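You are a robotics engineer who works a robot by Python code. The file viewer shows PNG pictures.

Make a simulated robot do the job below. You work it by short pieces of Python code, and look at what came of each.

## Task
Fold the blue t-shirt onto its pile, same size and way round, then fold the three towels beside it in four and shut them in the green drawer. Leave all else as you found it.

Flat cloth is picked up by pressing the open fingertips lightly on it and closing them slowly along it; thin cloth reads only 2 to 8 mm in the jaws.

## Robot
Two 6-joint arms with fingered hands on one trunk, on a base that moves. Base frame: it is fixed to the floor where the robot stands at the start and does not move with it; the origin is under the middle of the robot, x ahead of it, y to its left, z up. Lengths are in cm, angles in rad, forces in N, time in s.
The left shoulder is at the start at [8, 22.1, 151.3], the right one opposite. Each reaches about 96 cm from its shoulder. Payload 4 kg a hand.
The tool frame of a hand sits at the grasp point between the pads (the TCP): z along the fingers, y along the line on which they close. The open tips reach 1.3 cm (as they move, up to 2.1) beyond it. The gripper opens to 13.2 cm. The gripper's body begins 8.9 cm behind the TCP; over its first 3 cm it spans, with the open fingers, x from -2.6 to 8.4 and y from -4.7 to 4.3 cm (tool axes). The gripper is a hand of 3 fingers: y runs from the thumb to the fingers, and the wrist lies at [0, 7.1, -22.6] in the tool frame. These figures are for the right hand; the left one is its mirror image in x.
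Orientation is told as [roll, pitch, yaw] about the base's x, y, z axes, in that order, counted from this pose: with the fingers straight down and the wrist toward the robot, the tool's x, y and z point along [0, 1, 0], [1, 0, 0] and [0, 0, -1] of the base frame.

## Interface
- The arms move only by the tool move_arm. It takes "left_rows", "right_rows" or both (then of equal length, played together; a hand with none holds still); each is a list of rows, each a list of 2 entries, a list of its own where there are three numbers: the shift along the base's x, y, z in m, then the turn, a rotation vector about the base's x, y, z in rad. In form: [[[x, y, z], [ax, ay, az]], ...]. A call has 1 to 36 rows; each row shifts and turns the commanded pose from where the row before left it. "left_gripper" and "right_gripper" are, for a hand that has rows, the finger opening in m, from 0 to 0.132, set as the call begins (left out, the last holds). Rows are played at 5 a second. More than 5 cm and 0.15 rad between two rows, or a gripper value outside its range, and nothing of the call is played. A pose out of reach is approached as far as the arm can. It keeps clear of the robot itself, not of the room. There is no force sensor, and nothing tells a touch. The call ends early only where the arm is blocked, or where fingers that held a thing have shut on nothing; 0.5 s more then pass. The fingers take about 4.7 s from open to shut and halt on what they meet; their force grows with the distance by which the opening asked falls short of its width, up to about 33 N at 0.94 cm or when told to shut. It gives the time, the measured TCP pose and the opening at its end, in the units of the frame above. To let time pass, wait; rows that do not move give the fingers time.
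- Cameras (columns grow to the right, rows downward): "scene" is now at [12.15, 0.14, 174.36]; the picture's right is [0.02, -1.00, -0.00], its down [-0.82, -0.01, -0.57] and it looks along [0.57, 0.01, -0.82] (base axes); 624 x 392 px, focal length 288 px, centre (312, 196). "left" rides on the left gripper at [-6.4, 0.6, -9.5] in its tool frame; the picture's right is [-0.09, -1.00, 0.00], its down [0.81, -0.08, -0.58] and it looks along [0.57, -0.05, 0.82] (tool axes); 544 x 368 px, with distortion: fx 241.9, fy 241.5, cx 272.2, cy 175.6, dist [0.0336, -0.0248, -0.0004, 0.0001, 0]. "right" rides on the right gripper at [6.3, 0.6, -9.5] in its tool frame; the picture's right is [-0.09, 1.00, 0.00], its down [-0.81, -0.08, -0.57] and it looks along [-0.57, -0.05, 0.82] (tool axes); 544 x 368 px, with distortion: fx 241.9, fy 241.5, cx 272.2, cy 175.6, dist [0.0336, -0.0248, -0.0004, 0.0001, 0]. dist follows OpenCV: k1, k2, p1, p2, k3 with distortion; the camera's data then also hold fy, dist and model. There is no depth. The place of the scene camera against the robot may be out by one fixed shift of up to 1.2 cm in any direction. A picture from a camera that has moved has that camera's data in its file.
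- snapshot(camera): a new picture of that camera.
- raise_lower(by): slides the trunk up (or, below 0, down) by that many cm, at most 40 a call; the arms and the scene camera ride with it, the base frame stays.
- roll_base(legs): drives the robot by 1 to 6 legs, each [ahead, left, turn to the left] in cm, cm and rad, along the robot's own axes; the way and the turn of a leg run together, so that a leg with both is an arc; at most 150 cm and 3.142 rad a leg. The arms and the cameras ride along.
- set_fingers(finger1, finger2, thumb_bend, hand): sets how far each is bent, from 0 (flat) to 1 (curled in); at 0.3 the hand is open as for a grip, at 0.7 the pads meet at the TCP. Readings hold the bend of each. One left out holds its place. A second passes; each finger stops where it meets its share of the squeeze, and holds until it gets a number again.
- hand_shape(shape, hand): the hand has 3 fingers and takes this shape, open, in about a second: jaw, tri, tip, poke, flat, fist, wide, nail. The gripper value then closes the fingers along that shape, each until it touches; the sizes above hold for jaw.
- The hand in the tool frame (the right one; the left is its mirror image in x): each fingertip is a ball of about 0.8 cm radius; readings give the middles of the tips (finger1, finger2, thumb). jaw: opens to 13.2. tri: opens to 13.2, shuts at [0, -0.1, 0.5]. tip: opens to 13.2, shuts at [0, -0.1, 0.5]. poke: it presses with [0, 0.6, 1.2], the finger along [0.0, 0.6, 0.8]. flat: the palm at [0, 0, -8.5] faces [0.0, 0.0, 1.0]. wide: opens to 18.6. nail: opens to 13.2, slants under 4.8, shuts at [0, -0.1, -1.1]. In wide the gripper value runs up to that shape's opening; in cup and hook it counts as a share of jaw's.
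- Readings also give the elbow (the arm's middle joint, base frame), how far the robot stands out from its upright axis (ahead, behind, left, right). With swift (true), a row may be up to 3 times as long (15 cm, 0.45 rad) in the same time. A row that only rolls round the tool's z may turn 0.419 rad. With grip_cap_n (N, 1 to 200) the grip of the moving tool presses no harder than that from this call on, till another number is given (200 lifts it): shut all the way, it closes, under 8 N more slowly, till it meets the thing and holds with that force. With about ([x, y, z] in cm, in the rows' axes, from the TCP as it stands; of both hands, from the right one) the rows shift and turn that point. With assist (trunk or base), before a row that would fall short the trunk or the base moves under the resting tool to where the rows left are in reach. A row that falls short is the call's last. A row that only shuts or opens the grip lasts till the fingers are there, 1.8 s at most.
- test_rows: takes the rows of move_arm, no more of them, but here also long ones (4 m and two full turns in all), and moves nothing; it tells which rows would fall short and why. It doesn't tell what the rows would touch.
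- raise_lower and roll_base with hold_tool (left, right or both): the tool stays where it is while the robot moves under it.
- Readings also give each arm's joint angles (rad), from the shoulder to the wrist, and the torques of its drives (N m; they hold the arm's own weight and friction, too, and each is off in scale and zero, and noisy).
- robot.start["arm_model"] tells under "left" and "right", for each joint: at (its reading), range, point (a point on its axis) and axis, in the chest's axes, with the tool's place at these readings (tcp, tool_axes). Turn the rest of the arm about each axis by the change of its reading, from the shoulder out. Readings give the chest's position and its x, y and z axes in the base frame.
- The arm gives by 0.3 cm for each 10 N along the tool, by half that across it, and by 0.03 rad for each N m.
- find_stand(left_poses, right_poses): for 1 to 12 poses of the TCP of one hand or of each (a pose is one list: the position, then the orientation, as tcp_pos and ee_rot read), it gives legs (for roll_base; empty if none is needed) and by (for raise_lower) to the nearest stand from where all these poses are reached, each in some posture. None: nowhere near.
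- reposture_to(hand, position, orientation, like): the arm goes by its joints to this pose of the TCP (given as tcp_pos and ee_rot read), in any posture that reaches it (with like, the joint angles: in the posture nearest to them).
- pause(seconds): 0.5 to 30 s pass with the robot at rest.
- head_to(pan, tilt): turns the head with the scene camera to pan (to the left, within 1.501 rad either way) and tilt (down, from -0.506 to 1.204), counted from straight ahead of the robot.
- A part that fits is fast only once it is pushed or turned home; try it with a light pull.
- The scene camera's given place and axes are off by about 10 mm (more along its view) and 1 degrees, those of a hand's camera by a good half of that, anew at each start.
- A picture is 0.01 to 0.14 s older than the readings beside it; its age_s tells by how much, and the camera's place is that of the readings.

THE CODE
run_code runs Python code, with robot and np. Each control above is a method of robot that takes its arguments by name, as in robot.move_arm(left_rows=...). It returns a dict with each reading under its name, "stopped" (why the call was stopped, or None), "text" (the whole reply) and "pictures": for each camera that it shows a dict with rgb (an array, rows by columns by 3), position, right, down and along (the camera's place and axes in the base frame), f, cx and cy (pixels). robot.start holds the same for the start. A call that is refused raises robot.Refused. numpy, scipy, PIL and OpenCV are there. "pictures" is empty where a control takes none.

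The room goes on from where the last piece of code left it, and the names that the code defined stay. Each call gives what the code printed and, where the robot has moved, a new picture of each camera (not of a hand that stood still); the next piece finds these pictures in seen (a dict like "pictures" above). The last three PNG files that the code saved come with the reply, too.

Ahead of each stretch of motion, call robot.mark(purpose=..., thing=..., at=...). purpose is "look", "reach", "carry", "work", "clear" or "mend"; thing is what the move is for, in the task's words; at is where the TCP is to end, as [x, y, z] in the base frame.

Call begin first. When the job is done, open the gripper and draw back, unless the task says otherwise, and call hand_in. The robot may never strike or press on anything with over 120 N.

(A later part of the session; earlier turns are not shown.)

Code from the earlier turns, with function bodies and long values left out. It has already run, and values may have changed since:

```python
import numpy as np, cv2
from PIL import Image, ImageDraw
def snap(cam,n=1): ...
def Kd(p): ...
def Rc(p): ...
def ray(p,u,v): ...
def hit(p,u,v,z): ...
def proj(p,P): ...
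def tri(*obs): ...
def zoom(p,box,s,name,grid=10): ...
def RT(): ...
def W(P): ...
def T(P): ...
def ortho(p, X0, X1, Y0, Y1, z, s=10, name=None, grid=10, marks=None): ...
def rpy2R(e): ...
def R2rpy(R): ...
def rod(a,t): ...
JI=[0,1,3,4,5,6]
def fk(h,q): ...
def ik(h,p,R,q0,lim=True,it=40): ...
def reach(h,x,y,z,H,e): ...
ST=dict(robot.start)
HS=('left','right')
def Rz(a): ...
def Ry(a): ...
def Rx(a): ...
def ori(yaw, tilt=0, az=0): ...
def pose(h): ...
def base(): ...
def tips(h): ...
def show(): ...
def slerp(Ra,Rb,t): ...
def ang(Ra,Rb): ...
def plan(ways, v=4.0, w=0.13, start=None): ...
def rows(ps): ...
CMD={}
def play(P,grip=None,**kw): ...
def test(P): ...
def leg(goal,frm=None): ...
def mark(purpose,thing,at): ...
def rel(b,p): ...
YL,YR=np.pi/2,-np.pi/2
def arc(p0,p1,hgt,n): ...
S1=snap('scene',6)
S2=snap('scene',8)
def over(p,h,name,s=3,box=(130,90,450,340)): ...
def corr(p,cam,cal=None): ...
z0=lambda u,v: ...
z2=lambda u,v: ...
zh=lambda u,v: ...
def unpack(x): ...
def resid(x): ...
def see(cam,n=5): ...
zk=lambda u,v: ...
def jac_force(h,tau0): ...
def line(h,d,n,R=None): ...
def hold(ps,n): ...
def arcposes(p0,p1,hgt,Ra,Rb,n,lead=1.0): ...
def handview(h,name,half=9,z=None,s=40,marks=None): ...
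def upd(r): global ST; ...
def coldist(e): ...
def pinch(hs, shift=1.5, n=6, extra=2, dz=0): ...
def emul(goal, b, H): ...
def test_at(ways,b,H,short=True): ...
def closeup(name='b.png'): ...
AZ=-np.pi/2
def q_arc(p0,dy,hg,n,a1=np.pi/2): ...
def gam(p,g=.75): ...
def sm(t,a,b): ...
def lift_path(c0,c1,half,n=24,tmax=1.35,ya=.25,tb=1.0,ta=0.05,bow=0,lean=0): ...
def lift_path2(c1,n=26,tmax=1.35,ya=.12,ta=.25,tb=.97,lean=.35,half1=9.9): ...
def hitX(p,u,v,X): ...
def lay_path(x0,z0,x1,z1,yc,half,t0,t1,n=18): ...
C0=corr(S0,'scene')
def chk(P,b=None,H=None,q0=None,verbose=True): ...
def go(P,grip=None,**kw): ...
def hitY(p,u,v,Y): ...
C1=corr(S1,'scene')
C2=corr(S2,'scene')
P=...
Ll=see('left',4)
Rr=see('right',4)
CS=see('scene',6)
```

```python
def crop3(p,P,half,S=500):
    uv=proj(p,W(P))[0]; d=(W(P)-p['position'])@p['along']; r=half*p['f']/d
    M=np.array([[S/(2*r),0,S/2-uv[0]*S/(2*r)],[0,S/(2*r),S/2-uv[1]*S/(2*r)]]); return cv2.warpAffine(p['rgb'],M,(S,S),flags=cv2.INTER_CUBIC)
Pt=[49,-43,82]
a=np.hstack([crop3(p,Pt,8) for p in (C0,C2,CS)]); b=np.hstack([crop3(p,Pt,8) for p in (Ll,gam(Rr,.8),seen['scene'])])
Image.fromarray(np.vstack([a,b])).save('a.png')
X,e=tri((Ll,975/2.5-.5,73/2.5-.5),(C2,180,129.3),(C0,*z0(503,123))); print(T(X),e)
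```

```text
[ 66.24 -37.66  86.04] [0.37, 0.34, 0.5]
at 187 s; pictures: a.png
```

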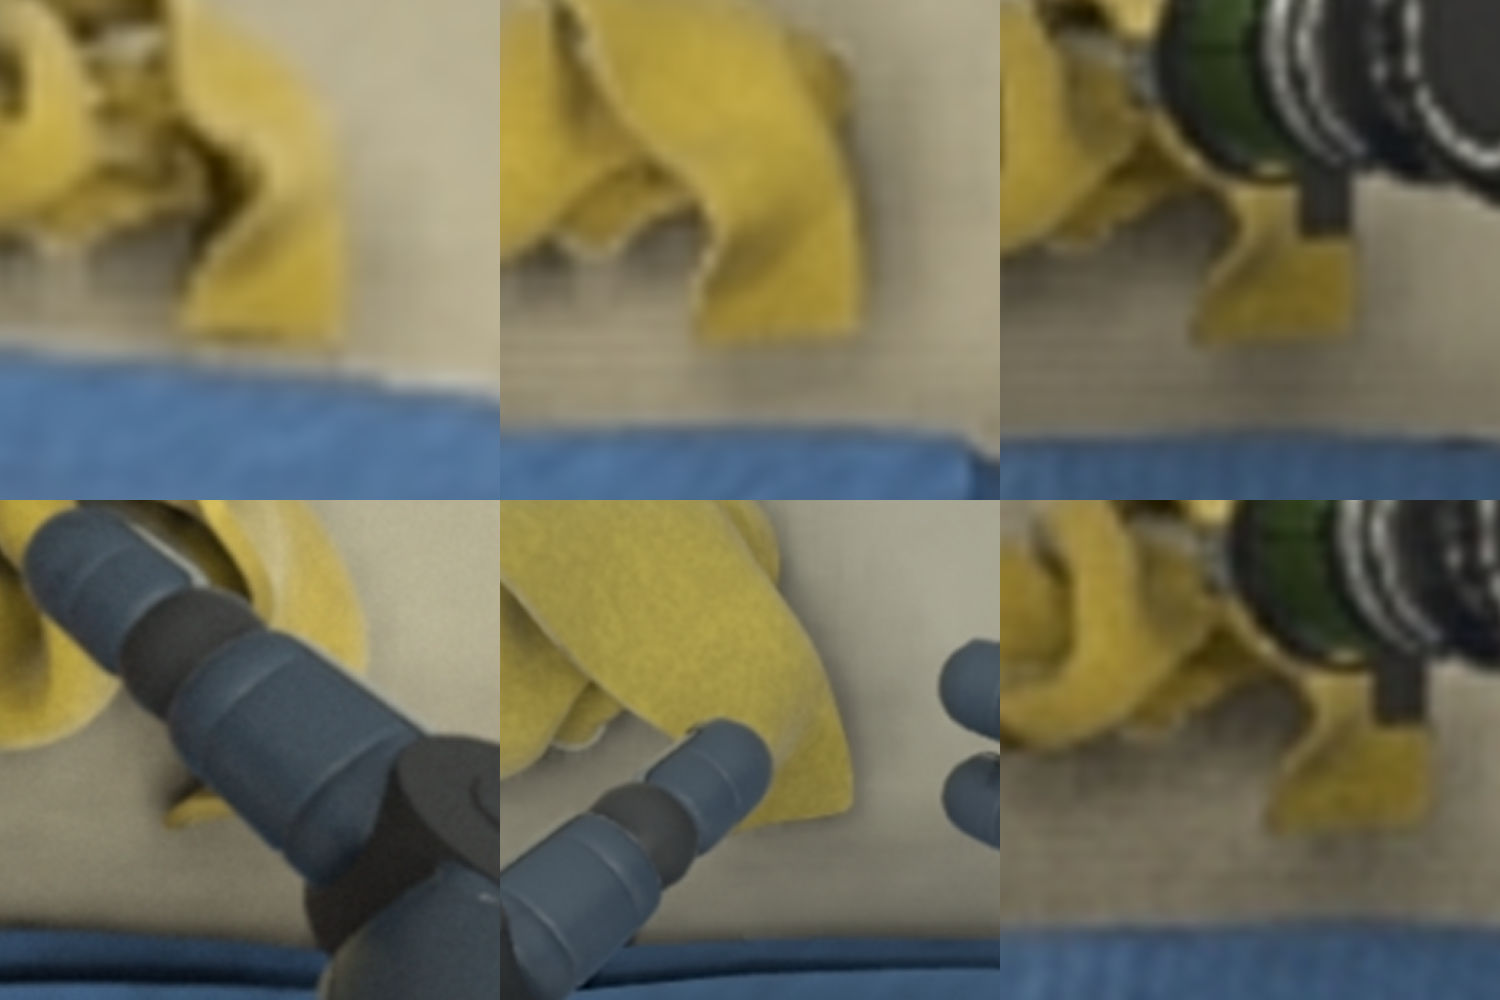

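```python
for uv in ((975,73),(993,120),(965,200),(975,370)): print(T(hit(Ll,uv[0]/2.5-.5,uv[1]/2.5-.5,86)))
qn={h:np.array(ST[h+'_joint angles'])[JI] for h in HS}
ways={'left':[([48.5,-38,90],ori(YL,.3)),([48.5,-42,86],ori(YL,.3)),([48.5,-42,82],ori(YL,.3))],'right':[([60,-46,93],ori(YR,.6)),([64,-38,89],ori(YR,.6)),([64.8,-37.8,84.8],ori(YR,.6))]}
for b,H in (([-11,-53,0],137),([-8,-48,0],141),([-8,-48,0],138)):
    print(b,H); chk({h:ways[h] for h in HS},b,H,qn); test_at(ways,b,H)
```

```text
[ 66.51 -38.07  86.  ]
[ 64.98 -38.79  86.  ]
[ 62.22 -37.99  86.  ]
[ 56.47 -38.7   86.  ]
[-11, -53, 0] 137
  left OK err 0.00 margin 0.35 (j5) step 0.14 elbow z 101 Y -31 col 24.9 wrist Y -31 X 42  q [-0.09  0.19  1.57  0.68 -1.43  1.57]
  right OK err 0.01 margin 0.47 (j3) step 0.53 elbow z 106 Y -60 col 31.7 wrist Y -45 X 52  q [-0.5   0.84  0.51  0.66 -0.62  1.45]
every row is in reach
[-8, -48, 0] 141
  left OK err 0.01 margin 0.49 (j5) step 0.15 elbow z 104 Y -27 col 22.3 wrist Y -31 X 42  q [-0.21  0.12  1.53  0.65 -1.28  1.6 ]
  right OK err 0.00 margin 0.76 (j3) step 0.44 elbow z 107 Y -59 col 28.0 wrist Y -45 X 52  q [-0.45  0.62  0.79  0.65 -0.7   1.45]
every row is in reach
[-8, -48, 0] 138
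  left OK err 0.01 margin 0.42 (j5) step 0.15 elbow z 101 Y -27 col 22.4 wrist Y -31 X 42  q [-0.21  0.13  1.62  0.64 -1.35  1.66]
  right OK err 0.01 margin 0.84 (j5) step 0.41 elbow z 104 Y -60 col 28.5 wrist Y -45 X 52  q [-0.45  0.59  0.93  0.58 -0.79  1.54]
every row is in reach
at 187 s; pictures: scene
```

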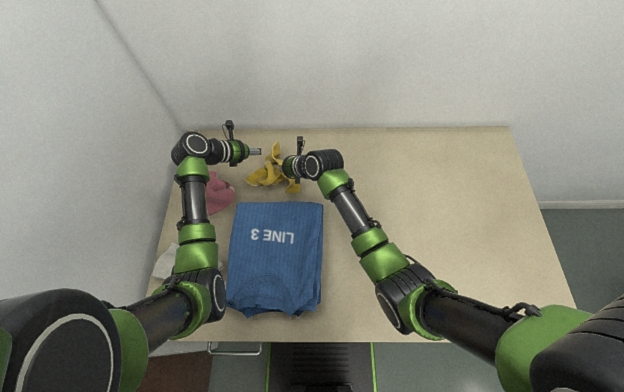

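```python
upd(robot.raise_lower(by=-12,hold_tool='both'))
P=plan({'left':[([48.5,-35,91],ori(YL,.3)),([48.8,-42,86.5],ori(YL,.3))],'right':[([60,-44,93],ori(YR,.6)),([63.3,-38.2,88.5],ori(YR,.6))]},v=3)
go(P,{'left':4,'right':4}); show()
Ll=see('left',4);Rr=see('right',4)
zoom(Ll,(130,20,450,300),4,'a.png',20);zoom(gam(Rr,.8),(130,20,450,300),4,'b.png',20)
print(tips('left'),tips('right'))
```

```text
left OK err 0.01 margin 0.29 (j5) step 0.07 elbow z 101 Y -28 col 25.8 wrist Y -22 X 42  q [-0.1   0.22  1.66  0.67 -1.52  1.64]
  right OK err 0.01 margin 0.75 (j5) step 0.18 elbow z 102 Y -62 col 24.6 wrist Y -45 X 50  q [-0.5   0.7   0.87  0.51 -0.81  1.65]
Traceback (most recent call last):
  File "code74", line 4, in <module>
    go(P,{'left':4,'right':4}); show()
    ~~^^^^^^^^^^^^^^^^^^^^^^^^
  File "code62", line 20, in go
    assert 'every row is in reach' in t, t
           ^^^^^^^^^^^^^^^^^^^^^^^^^^^^
AssertionError: right hand would fall short: row 7 (row 7: the arm would meet the other arm; short by 1.5 cm and 0.0 rad; another posture of the arm reaches the last pose; with assist the robot looks for a place from which the rows are in reach)
left fingertips at the last pose, as now bent (base frame): [[127.6, -20.3, 86.4], [125.3, -19.9, 85.7], [125.4, -26.7, 86.1]]
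right fingertips at the last pose, as now bent (base frame): [[141.6, -24.3, 88.8], [139.6, -24.0, 87.4], [141.3, -19.5, 88.2]]
at 189 s; pictures: scene
```

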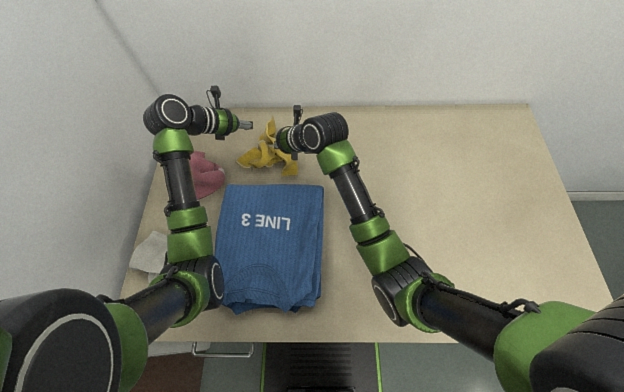

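```python
P=plan({'left':[([48.5,-36,89.5],ori(YL,.3)),([48.6,-41.6,85.3],ori(YL,.3))],'right':[([60,-44,93],ori(YR,.55)),([64.3,-38.4,89],ori(YR,.55))]},v=3)
go(P,{'left':4,'right':4}); show()
Ll=see('left',4);Rr=see('right',4)
zoom(Ll,(130,20,450,300),4,'a.png',20);zoom(gam(Rr,.8),(130,20,450,300),4,'b.png',20)
print(tips('left'),tips('right'))
```

```text
left OK err 0.01 margin 0.34 (j5) step 0.07 elbow z 101 Y -28 col 25.4 wrist Y -22 X 42  q [-0.09  0.2   1.64  0.67 -1.5   1.62]
  right OK err 0.01 margin 0.75 (j5) step 0.21 elbow z 102 Y -62 col 24.6 wrist Y -45 X 52  q [-0.48  0.76  0.78  0.54 -0.84  1.64]
left [ 48.6  -41.61  85.29] rpy [-0.3  -0.    1.57] w 3.96 q [-0.08  0.19  1.66  0.67 -1.51  1.62]
right [ 64.29 -38.37  89.03] rpy [ 0.55 -0.   -1.57] w 4.08 q [-0.49  0.76  0.81  0.53 -0.85  1.64]
base [-10.99 -52.98   0.01] H 137.09 t 192.2
[[ 49.92 -38.75  85.1 ]
 [ 47.6  -38.78  84.38]
 [ 48.68 -44.5   84.91]] [[ 65.59 -41.26  89.19]
 [ 63.52 -41.2   87.99]
 [ 64.47 -35.52  88.62]]
at 192 s; pictures: scene, right, left, a.png, b.png
```

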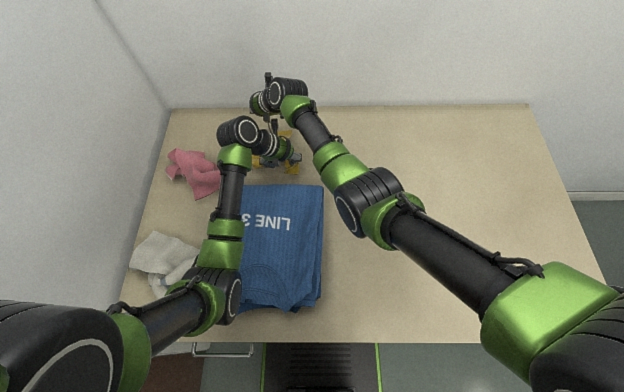

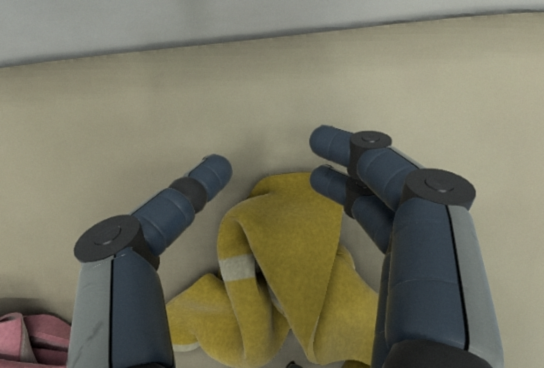

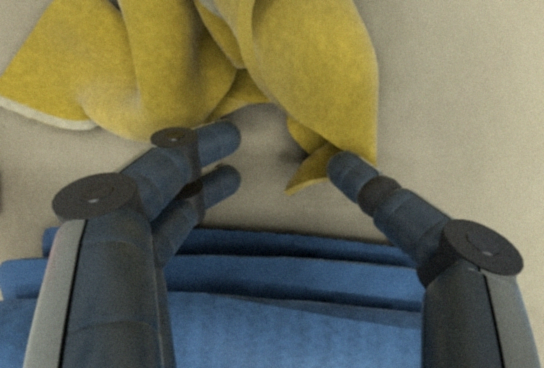

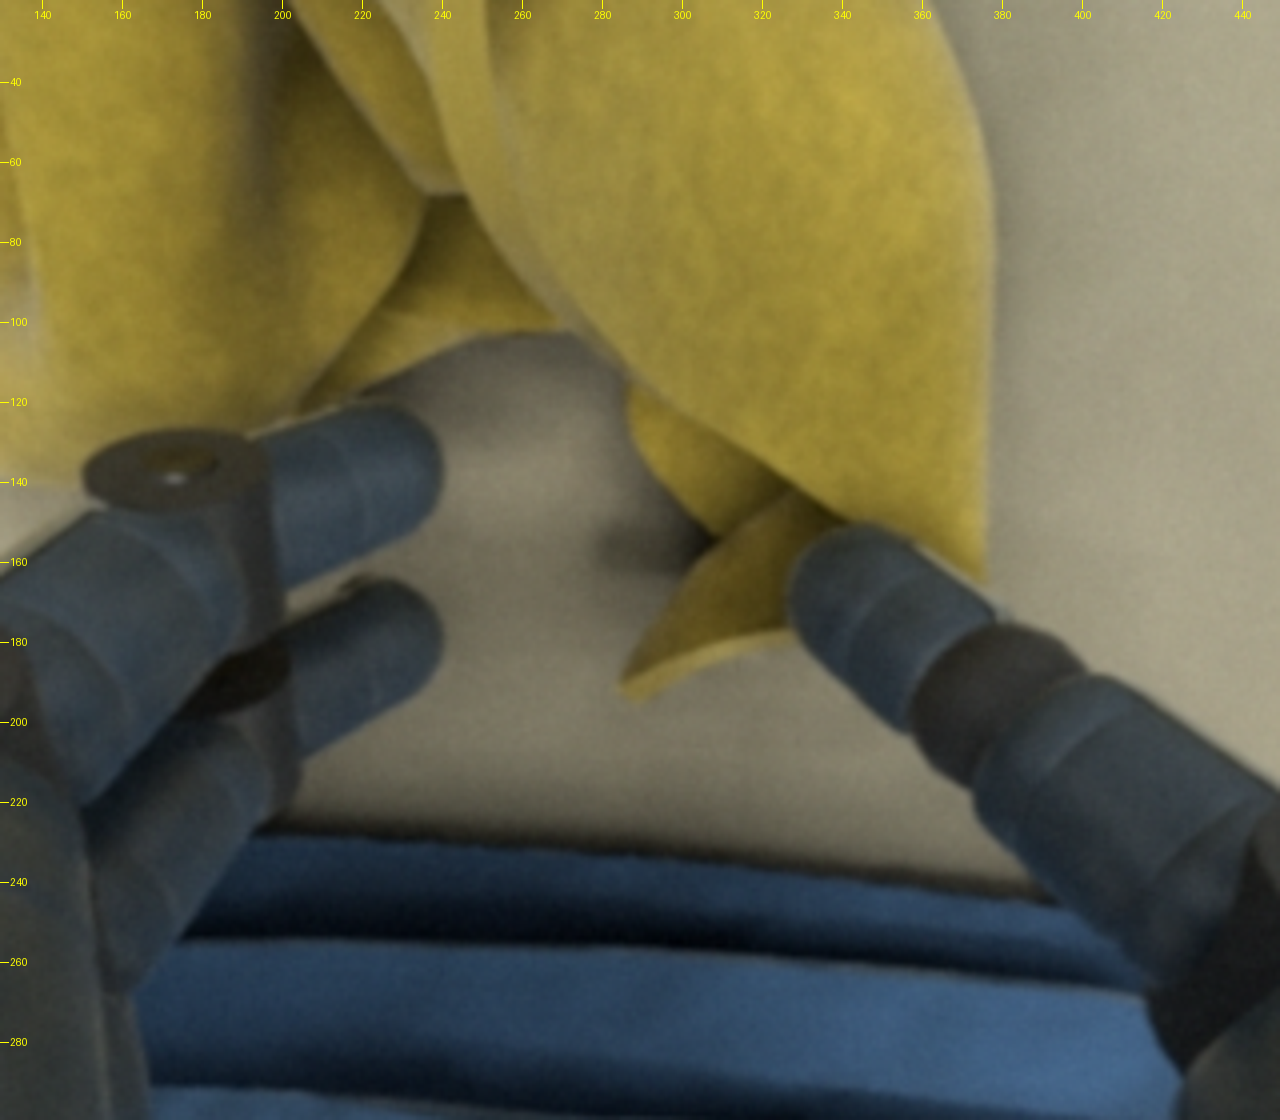

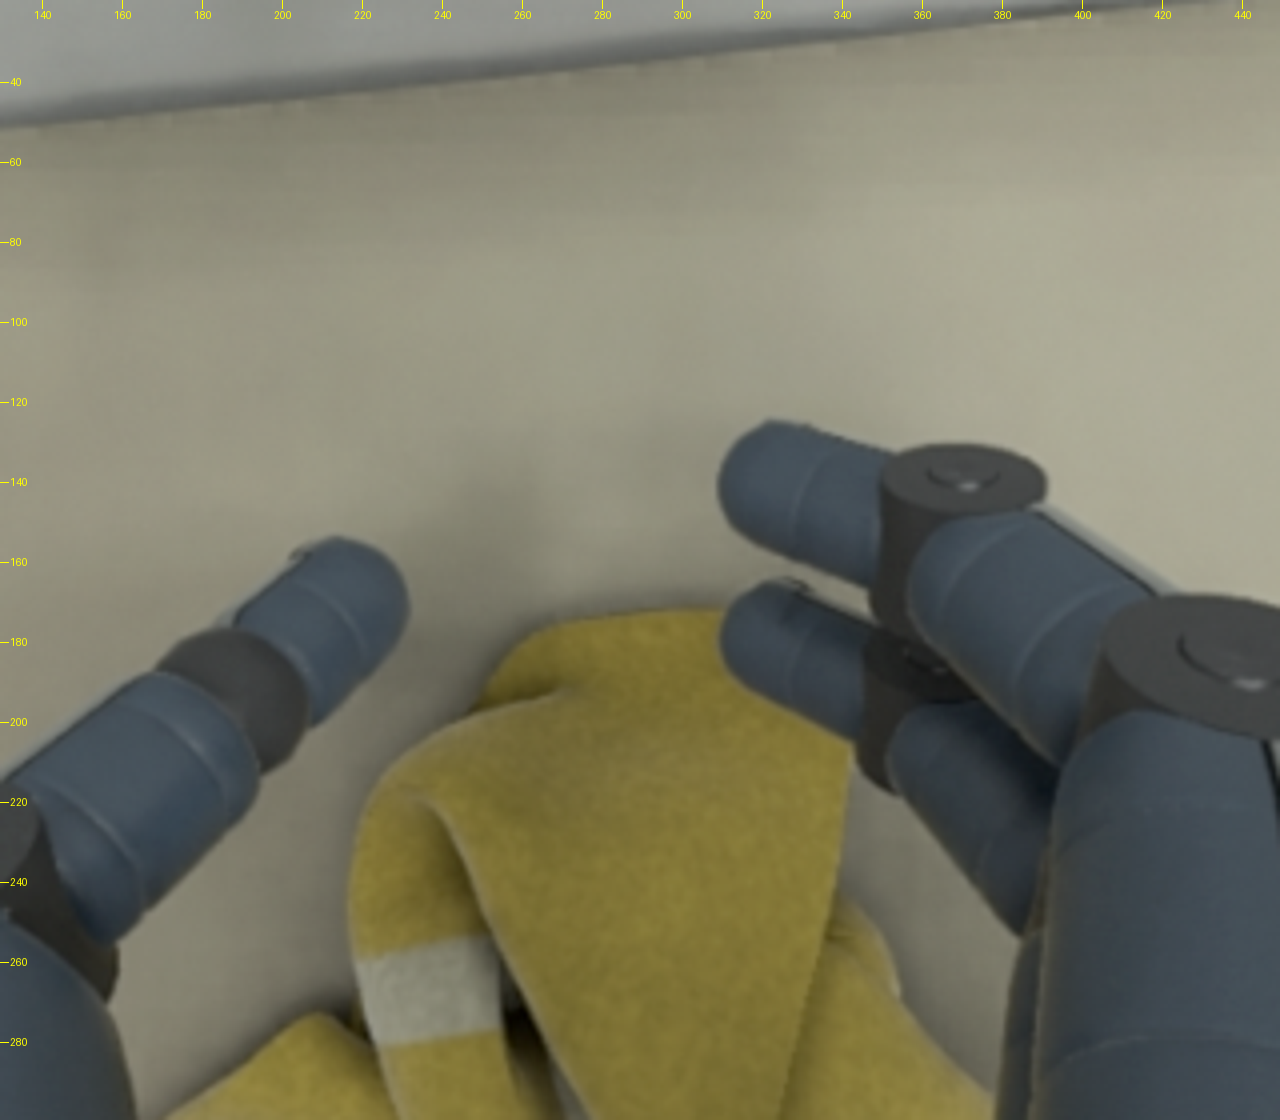

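```python
X,e=tri((Ll,286,192),(C2,184,180.3),(C0,*z0(517,266))); print('B',T(X),e)
Rprev=Rr
P=plan({'left':[([47.6,-41.5,83.2],ori(YL,.1))],'right':[([65,-42.5,89],ori(YR,.5))]},v=1.5)
go(P,{'left':2.8,'right':5}); show()
Ll=see('left',3);Rr=see('right',3)
zoom(Ll,(130,20,450,300),4,'a.png',20);zoom(gam(Rr,.8),(130,80,450,360),4,'b.png',20)
print(tips('left'),tips('right'))
```

```text
B [ 45.85 -41.67  81.28] [0.58, 0.24, 0.59]
  left OK err 0.01 margin 0.40 (j5) step 0.06 elbow z 101 Y -32 col 25.4 wrist Y -34 X 45  q [-0.08  0.29  1.48  0.69 -1.61  1.7 ]
  right OK err 0.02 margin 0.75 (j3) step 0.03 elbow z 112 Y -62 col 37.8 wrist Y -45 X 54  q [-0.41  0.75  0.83  0.57 -0.94  1.61]
left [ 47.61 -41.53  83.14] rpy [-0.1   0.    1.57] w 2.83 q [-0.07  0.28  1.51  0.69 -1.61  1.7 ]
right [ 64.94 -42.57  88.97] rpy [ 0.5   0.   -1.57] w 4.99 q [-0.42  0.74  0.86  0.56 -0.95  1.63]
base [-10.99 -52.98   0.01] H 137.09 t 193.7
[[ 48.8  -39.32  82.74]
 [ 46.38 -39.45  82.52]
 [ 47.61 -43.8   82.76]] [[ 66.25 -45.88  89.16]
 [ 64.12 -45.91  87.96]
 [ 65.14 -39.19  88.69]]
at 194 s; pictures: scene, right, left, a.png, b.png
```

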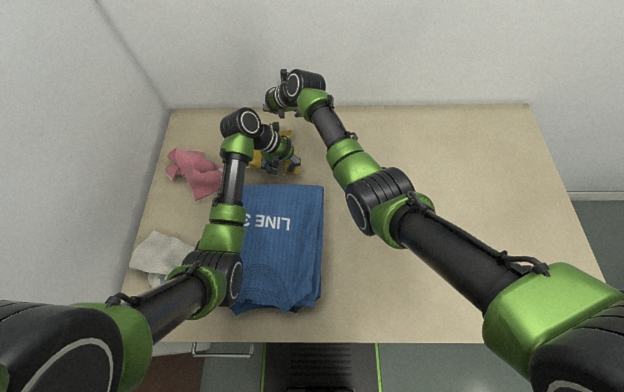

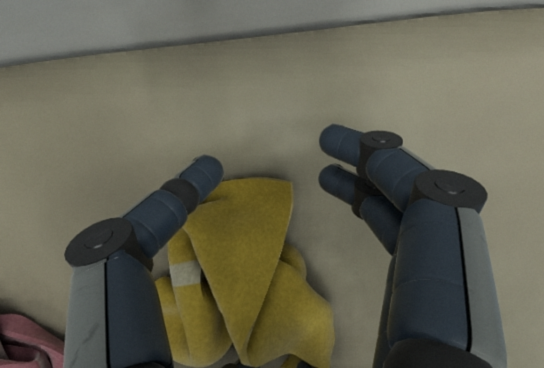

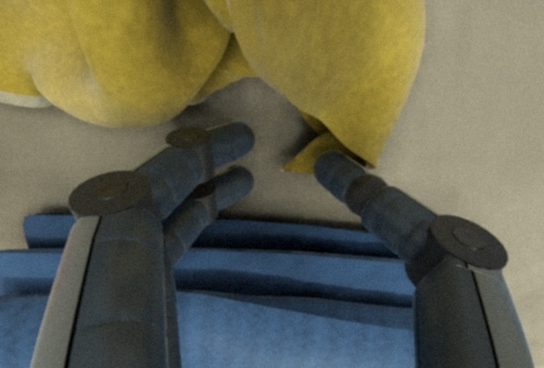

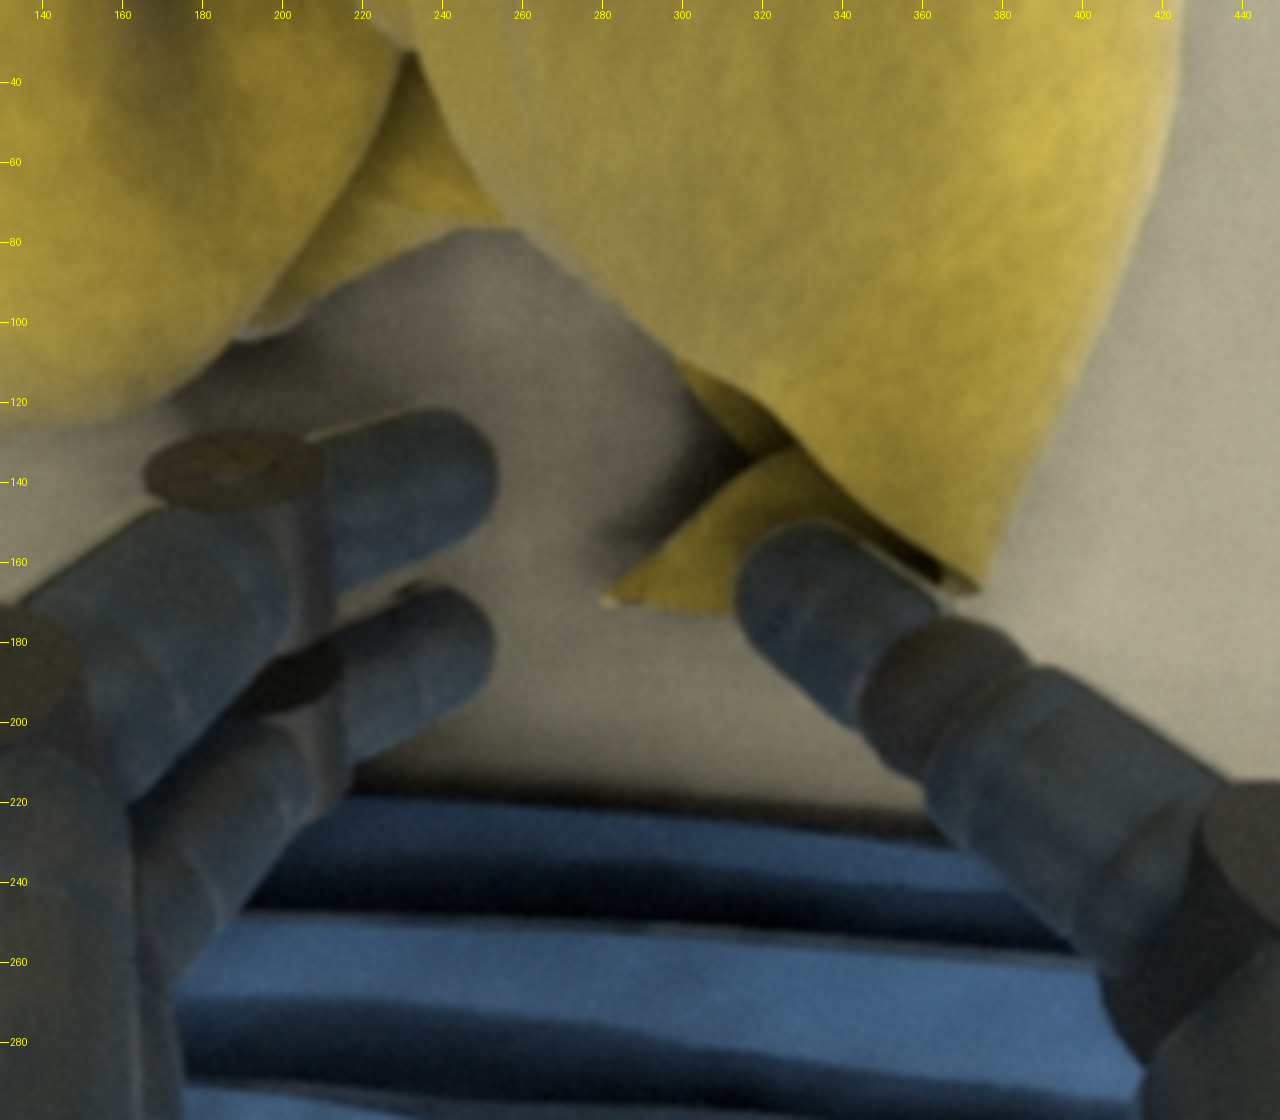

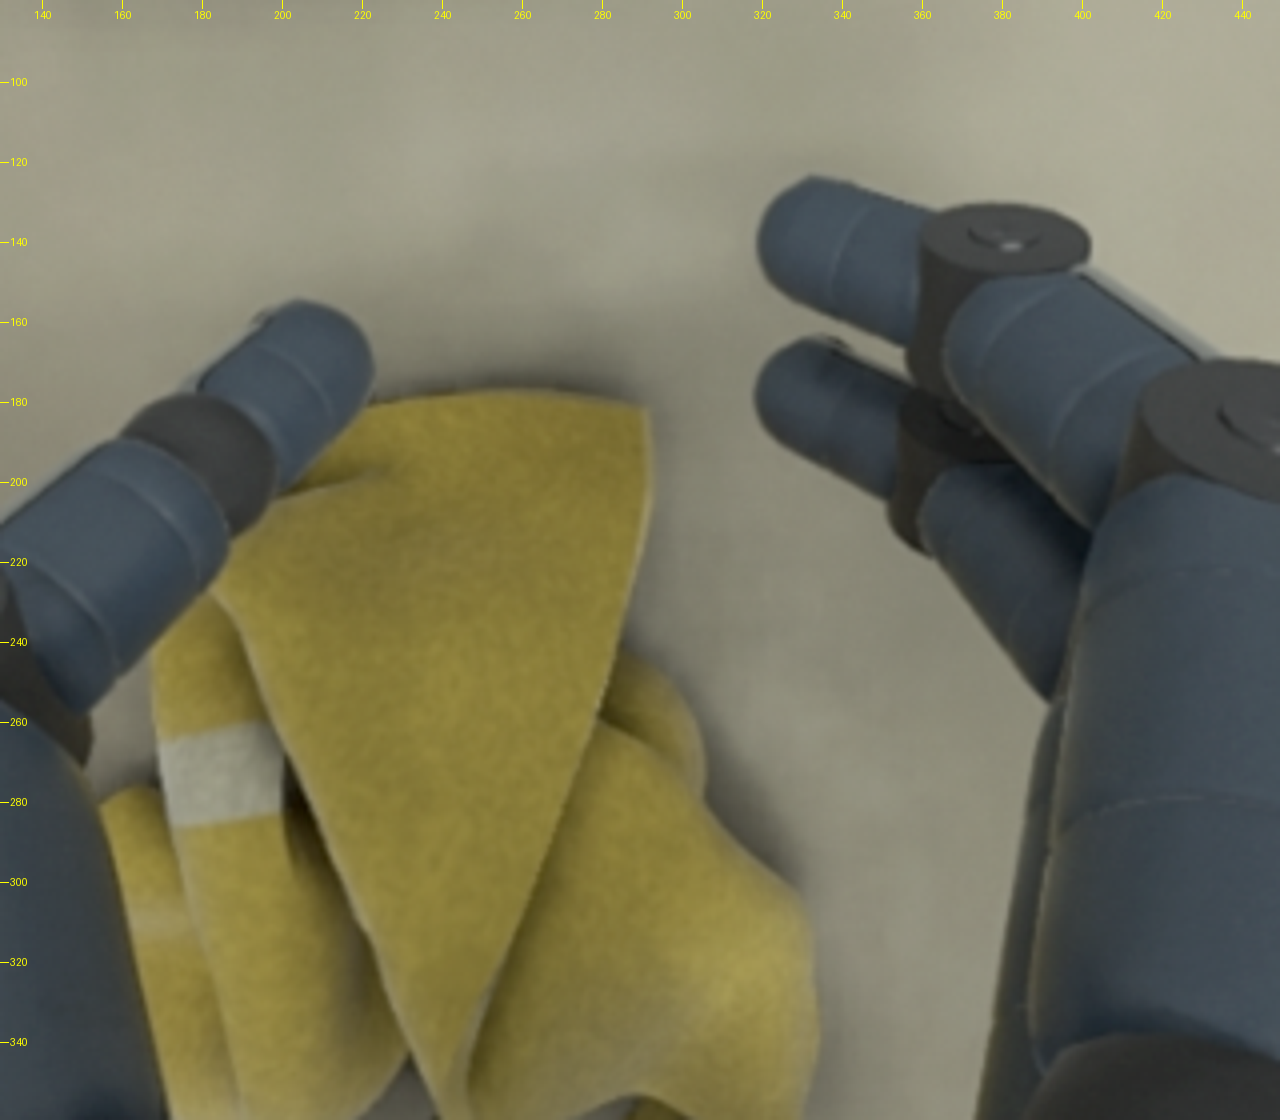

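```python
def on_line(p,uv,q,a,b,zs=np.arange(80.2,90,.05)):
    a=np.array(a,float);b=np.array(b,float);n=np.array([-(b-a)[1],(b-a)[0]]);n/=np.linalg.norm(n)
    d=[abs((proj(q,hit(p,*uv,z))[0]-a)@n) for z in zs]; z=zs[int(np.argmin(d))]; return T(hit(p,*uv,z)),proj(q,hit(p,*uv,z))[0]
for uv in ((291,182),(290.5,208),(285,238),(276,272)): print(uv,on_line(Rr,uv,Rprev,(343,205),(334,262)))
X,e=tri((Rr,225,198),(Rprev,270,193)); print('crease',T(X),e)
print('B',[T(hit(Ll,281,169,z)) for z in (80.5,81,81.5)],'fold',T(hit(Ll,372,166,81.3)))
```

```text
(291, 182) (array([ 63.45, -43.68,  83.35]), array([348.05, 173.23]))
(290.5, 208) (array([ 61.19, -43.5 ,  82.2 ]), array([343.59, 201.32]))
(285, 238) (array([ 58.94, -42.86,  82.7 ]), array([338.78, 231.94]))
(276, 272) (array([ 56.96, -42.01,  84.15]), array([333.33, 266.  ]))
crease [ 61.92 -37.64  79.48] [0.01, 0.01]
B [array([ 46.14, -41.64,  80.5 ]), array([ 46.4 , -41.59,  81.  ]), array([ 46.66, -41.54,  81.5 ])] fold [ 47.05 -46.64  81.3 ]
at 194 s; pictures: none, as the robot has not moved
```

```python
tau0={h:np.array(ST[h+'_joint torques']) for h in HS}
RgL=ori(YL,.06,AZ); RgR=ori(YR,.5)
P=plan({'left':[([47.1,-41.5,82.8],RgL),([47.1,-41.5,81.5],RgL)],'right':[([62.0,-43.4,85],RgR),([62.0,-43.4,81.85],RgR)]},v=[2,.8])
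go(P,{'right':3.2}); show()
for h in HS: print(tips(h),jac_force(h,tau0[h]))
closeup()
```

```text
left OK err 0.01 margin 0.35 (j5) step 0.03 elbow z 102 Y -32 col 28.2 wrist Y -33 X 47  q [-0.05  0.34  1.36  0.76 -1.63  1.69]
  right OK err 0.02 margin 0.74 (j3) step 0.04 elbow z 109 Y -64 col 35.5 wrist Y -50 X 54  q [-0.42  0.66  0.78  0.64 -0.82  1.52]
left [ 46.92 -41.52  81.82] rpy [-0.01  0.06  1.57] w 2.76 q [-0.04  0.32  1.41  0.76 -1.64  1.7 ]
right [ 62.07 -43.47  82.05] rpy [ 0.49  0.   -1.58] w 3.26 q [-0.43  0.67  0.78  0.63 -0.83  1.54]
base [-11.   -52.99   0.01] H 137.11 t 195.8
[[ 48.07 -39.35  81.17]
 [ 45.64 -39.47  81.18]
 [ 46.93 -43.73  81.51]] [-5.9   0.3   6.17]
[[ 63.41 -45.86  82.19]
 [ 61.16 -45.87  81.08]
 [ 62.22 -40.98  81.65]] [ 3.88 -1.26  3.46]
at 196 s; pictures: scene, right, left, b.png
```

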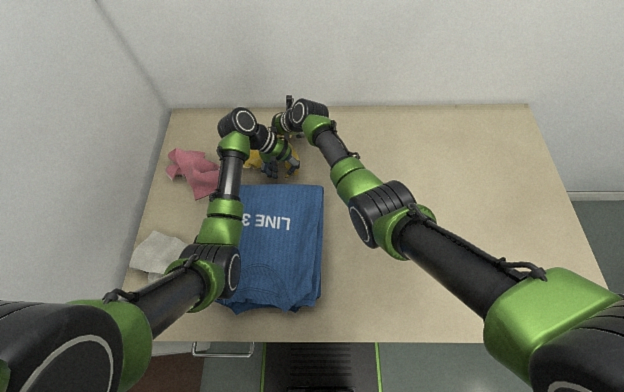

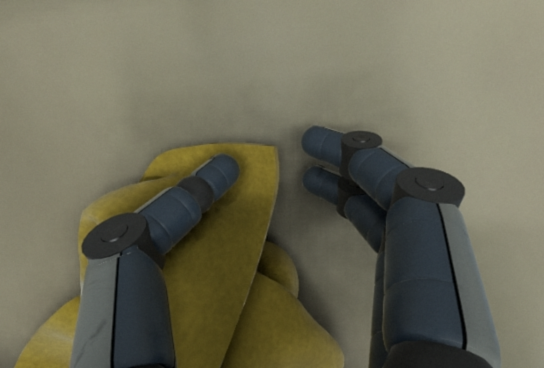

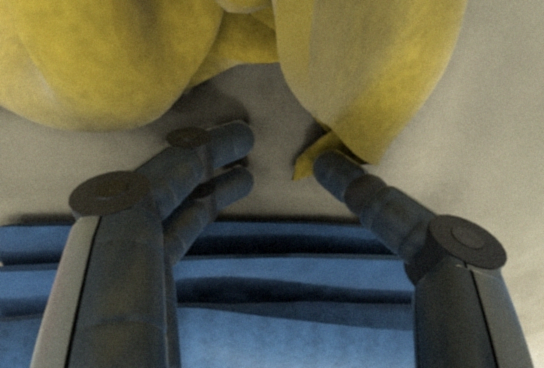

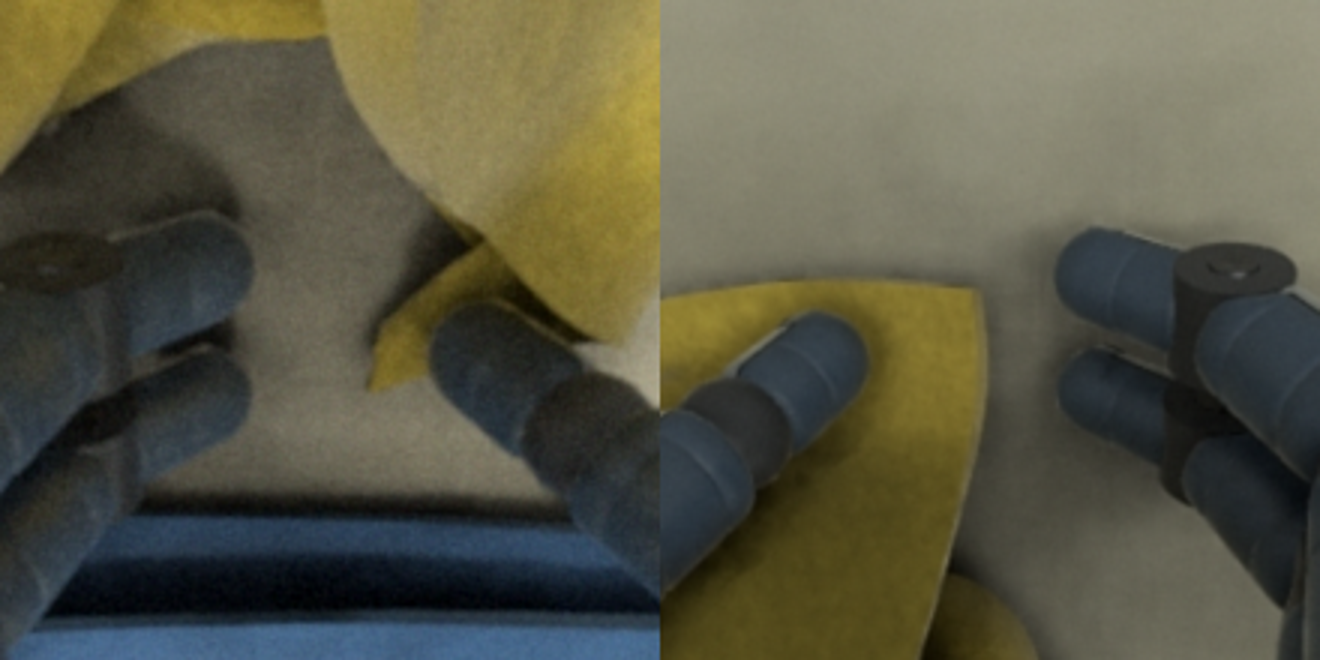

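```python
P={'left':hold(line('left',[0,-1.3,0],6),2),'right':hold(line('right',[0,1.55,0],7),1)}; play(P,{h:0 for h in HS}); show(); closeup()
for h in HS: print(ST[h+'_fingertips'])
```

```text
left [ 46.88 -42.45  81.29] rpy [-0.01  0.11  1.61] w 0.0 q [-0.04  0.3   1.4   0.8  -1.6   1.71]
right [ 62.27 -42.04  82.18] rpy [ 0.48  0.05 -1.55] w 0.0 q [-0.42  0.69  0.73  0.72 -0.83  1.47]
base [-10.99 -52.97   0.01] H 137.08 t 198.1
[[-1.17, -0.85, -0.01], [1.18, -0.64, -0.04], [-0.04, 0.62, -0.36]]
[[1.19, -0.15, 0.43], [-1.23, 0.61, 0.69], [0.05, -0.78, 0.46]]
at 200 s; pictures: scene, right, left, b.png
```

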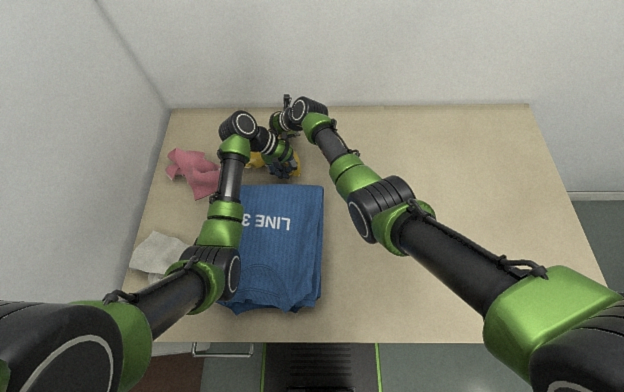

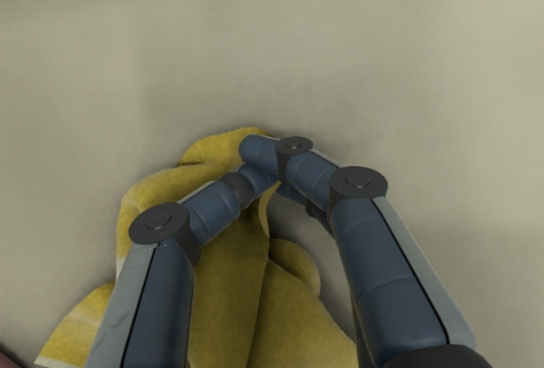

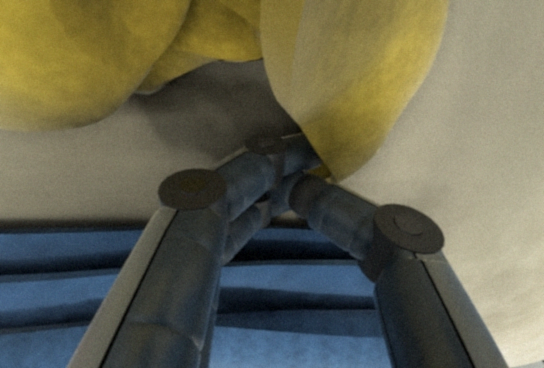

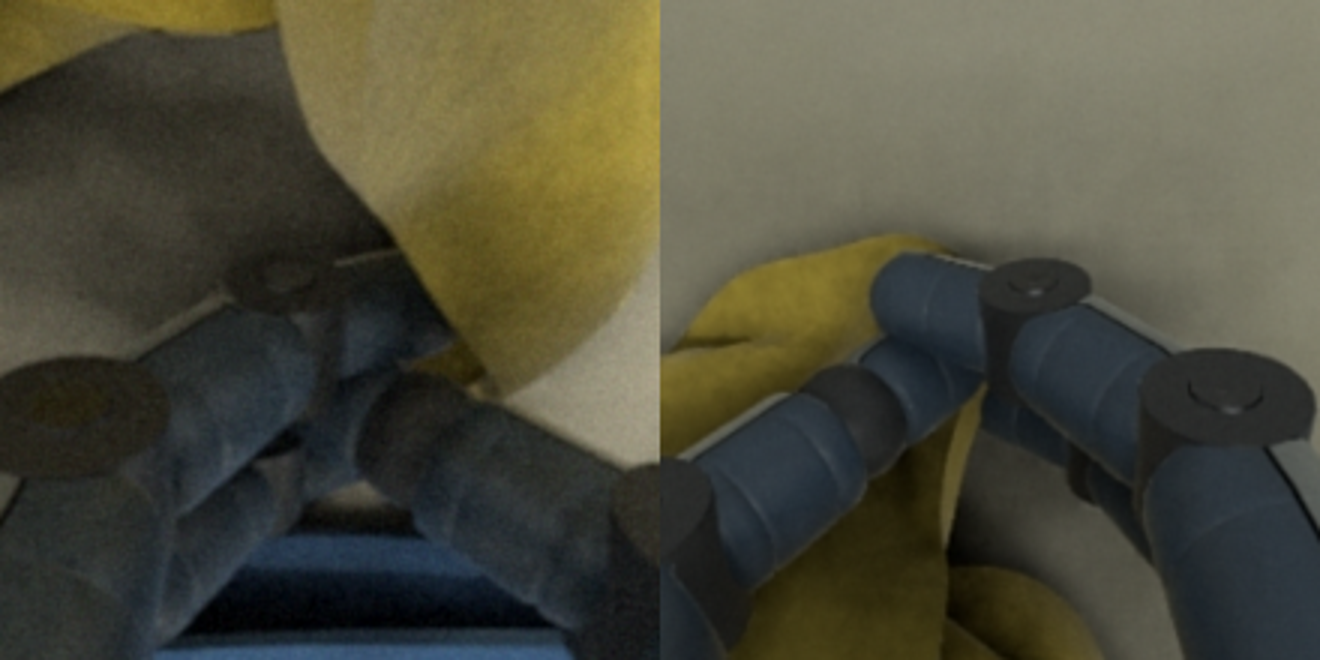

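```python
mark('mend','yellow towel',[47.2,-42.5,81.8])
P=plan({'left':[([47.1,-42.0,82.4],ori(YL)),([47.1,-41.6,84],ori(YL,.05))]},v=.3); play(P,{'left':3.5}); show()
Ll=see('left',3); zoom(gam(Ll,.7),(130,20,450,300),4,'a.png',20)
```

```text
left [ 46.64 -41.71  82.53] rpy [0.02 0.06 1.6 ] w 3.46 q [-0.05  0.32  1.42  0.76 -1.66  1.76]
right [ 62.24 -41.8   83.1 ] rpy [ 0.46  0.06 -1.54] w 0.0 q [-0.42  0.7   0.76  0.72 -0.86  1.49]
base [-10.99 -52.98   0.01] H 137.09 t 204.4
at 207 s; pictures: scene, right, left, a.png
```

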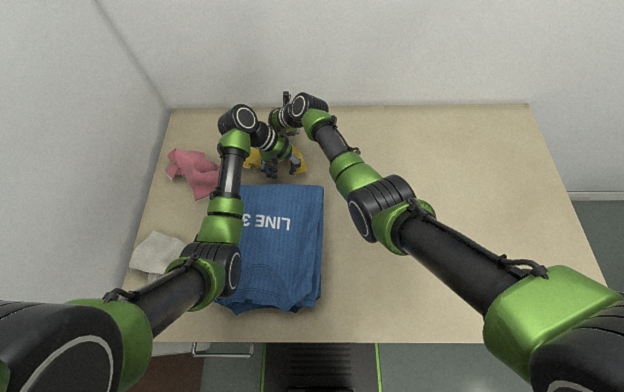

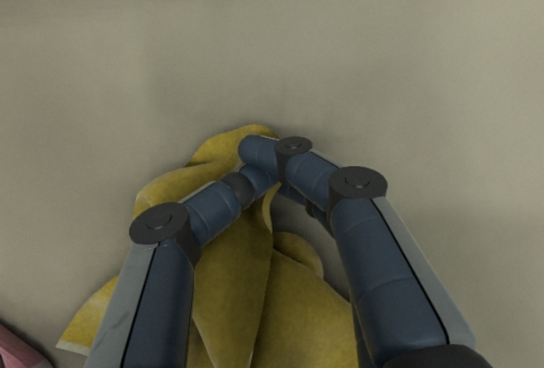

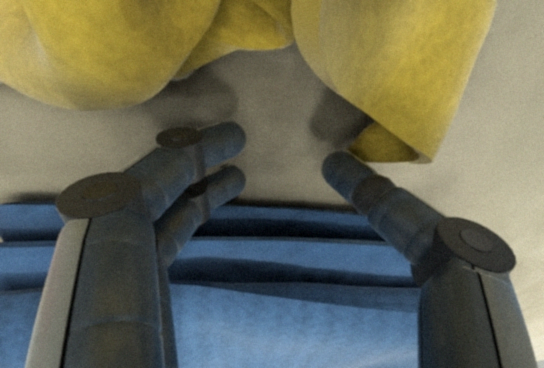

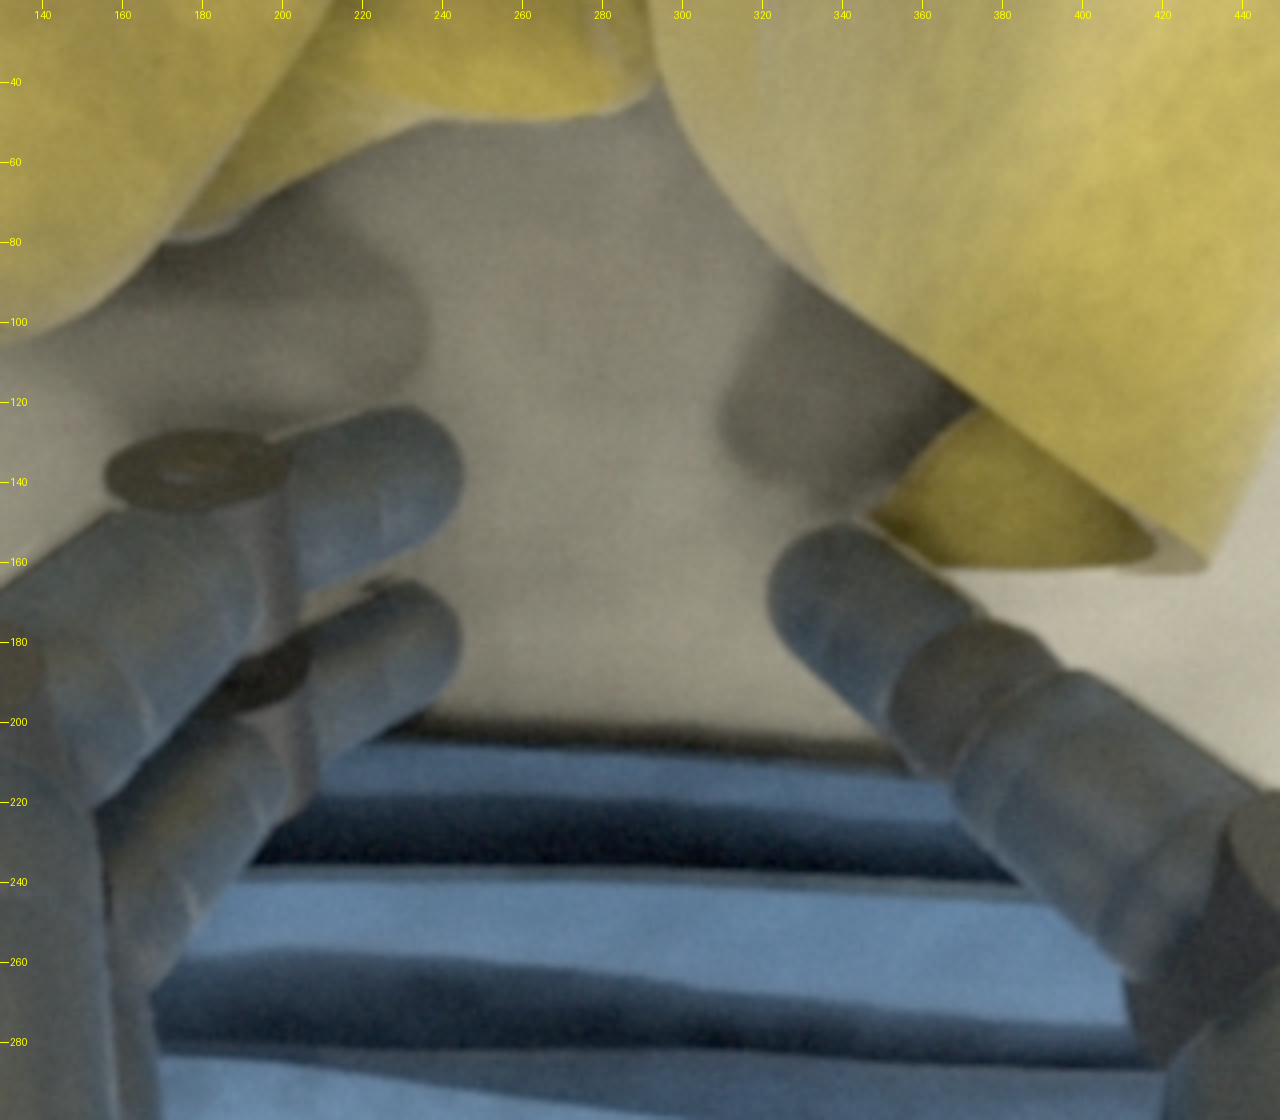

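```python
P=plan({'right':[([64.5,-44,85],ori(YR,.45)),([66,-50,89],ori(YR,.45))]},v=1.6,start={'right':CMD['right']}); chk(P); play(P); show()
Ll=see('left',3); zoom(gam(Ll,.7),(160,0,544,260),4,'a.png',20)
```

```text
right OK err 0.00 margin 0.65 (j3) step 0.06 elbow z 111 Y -63 col 36.7 wrist Y -49 X 56  q [-0.29  0.71  0.91  0.63 -1.08  1.55]
left [ 47.17 -42.14  83.67] rpy [-0.04  0.01  1.55] w 3.46 q [-0.08  0.31  1.48  0.71 -1.66  1.73]
right [ 66.02 -49.97  89.04] rpy [ 0.45  0.   -1.58] w 0.0 q [-0.3   0.71  0.93  0.62 -1.09  1.57]
base [-10.99 -52.98   0.01] H 137.09 t 213.7
at 214 s; pictures: scene, right, left, a.png
```

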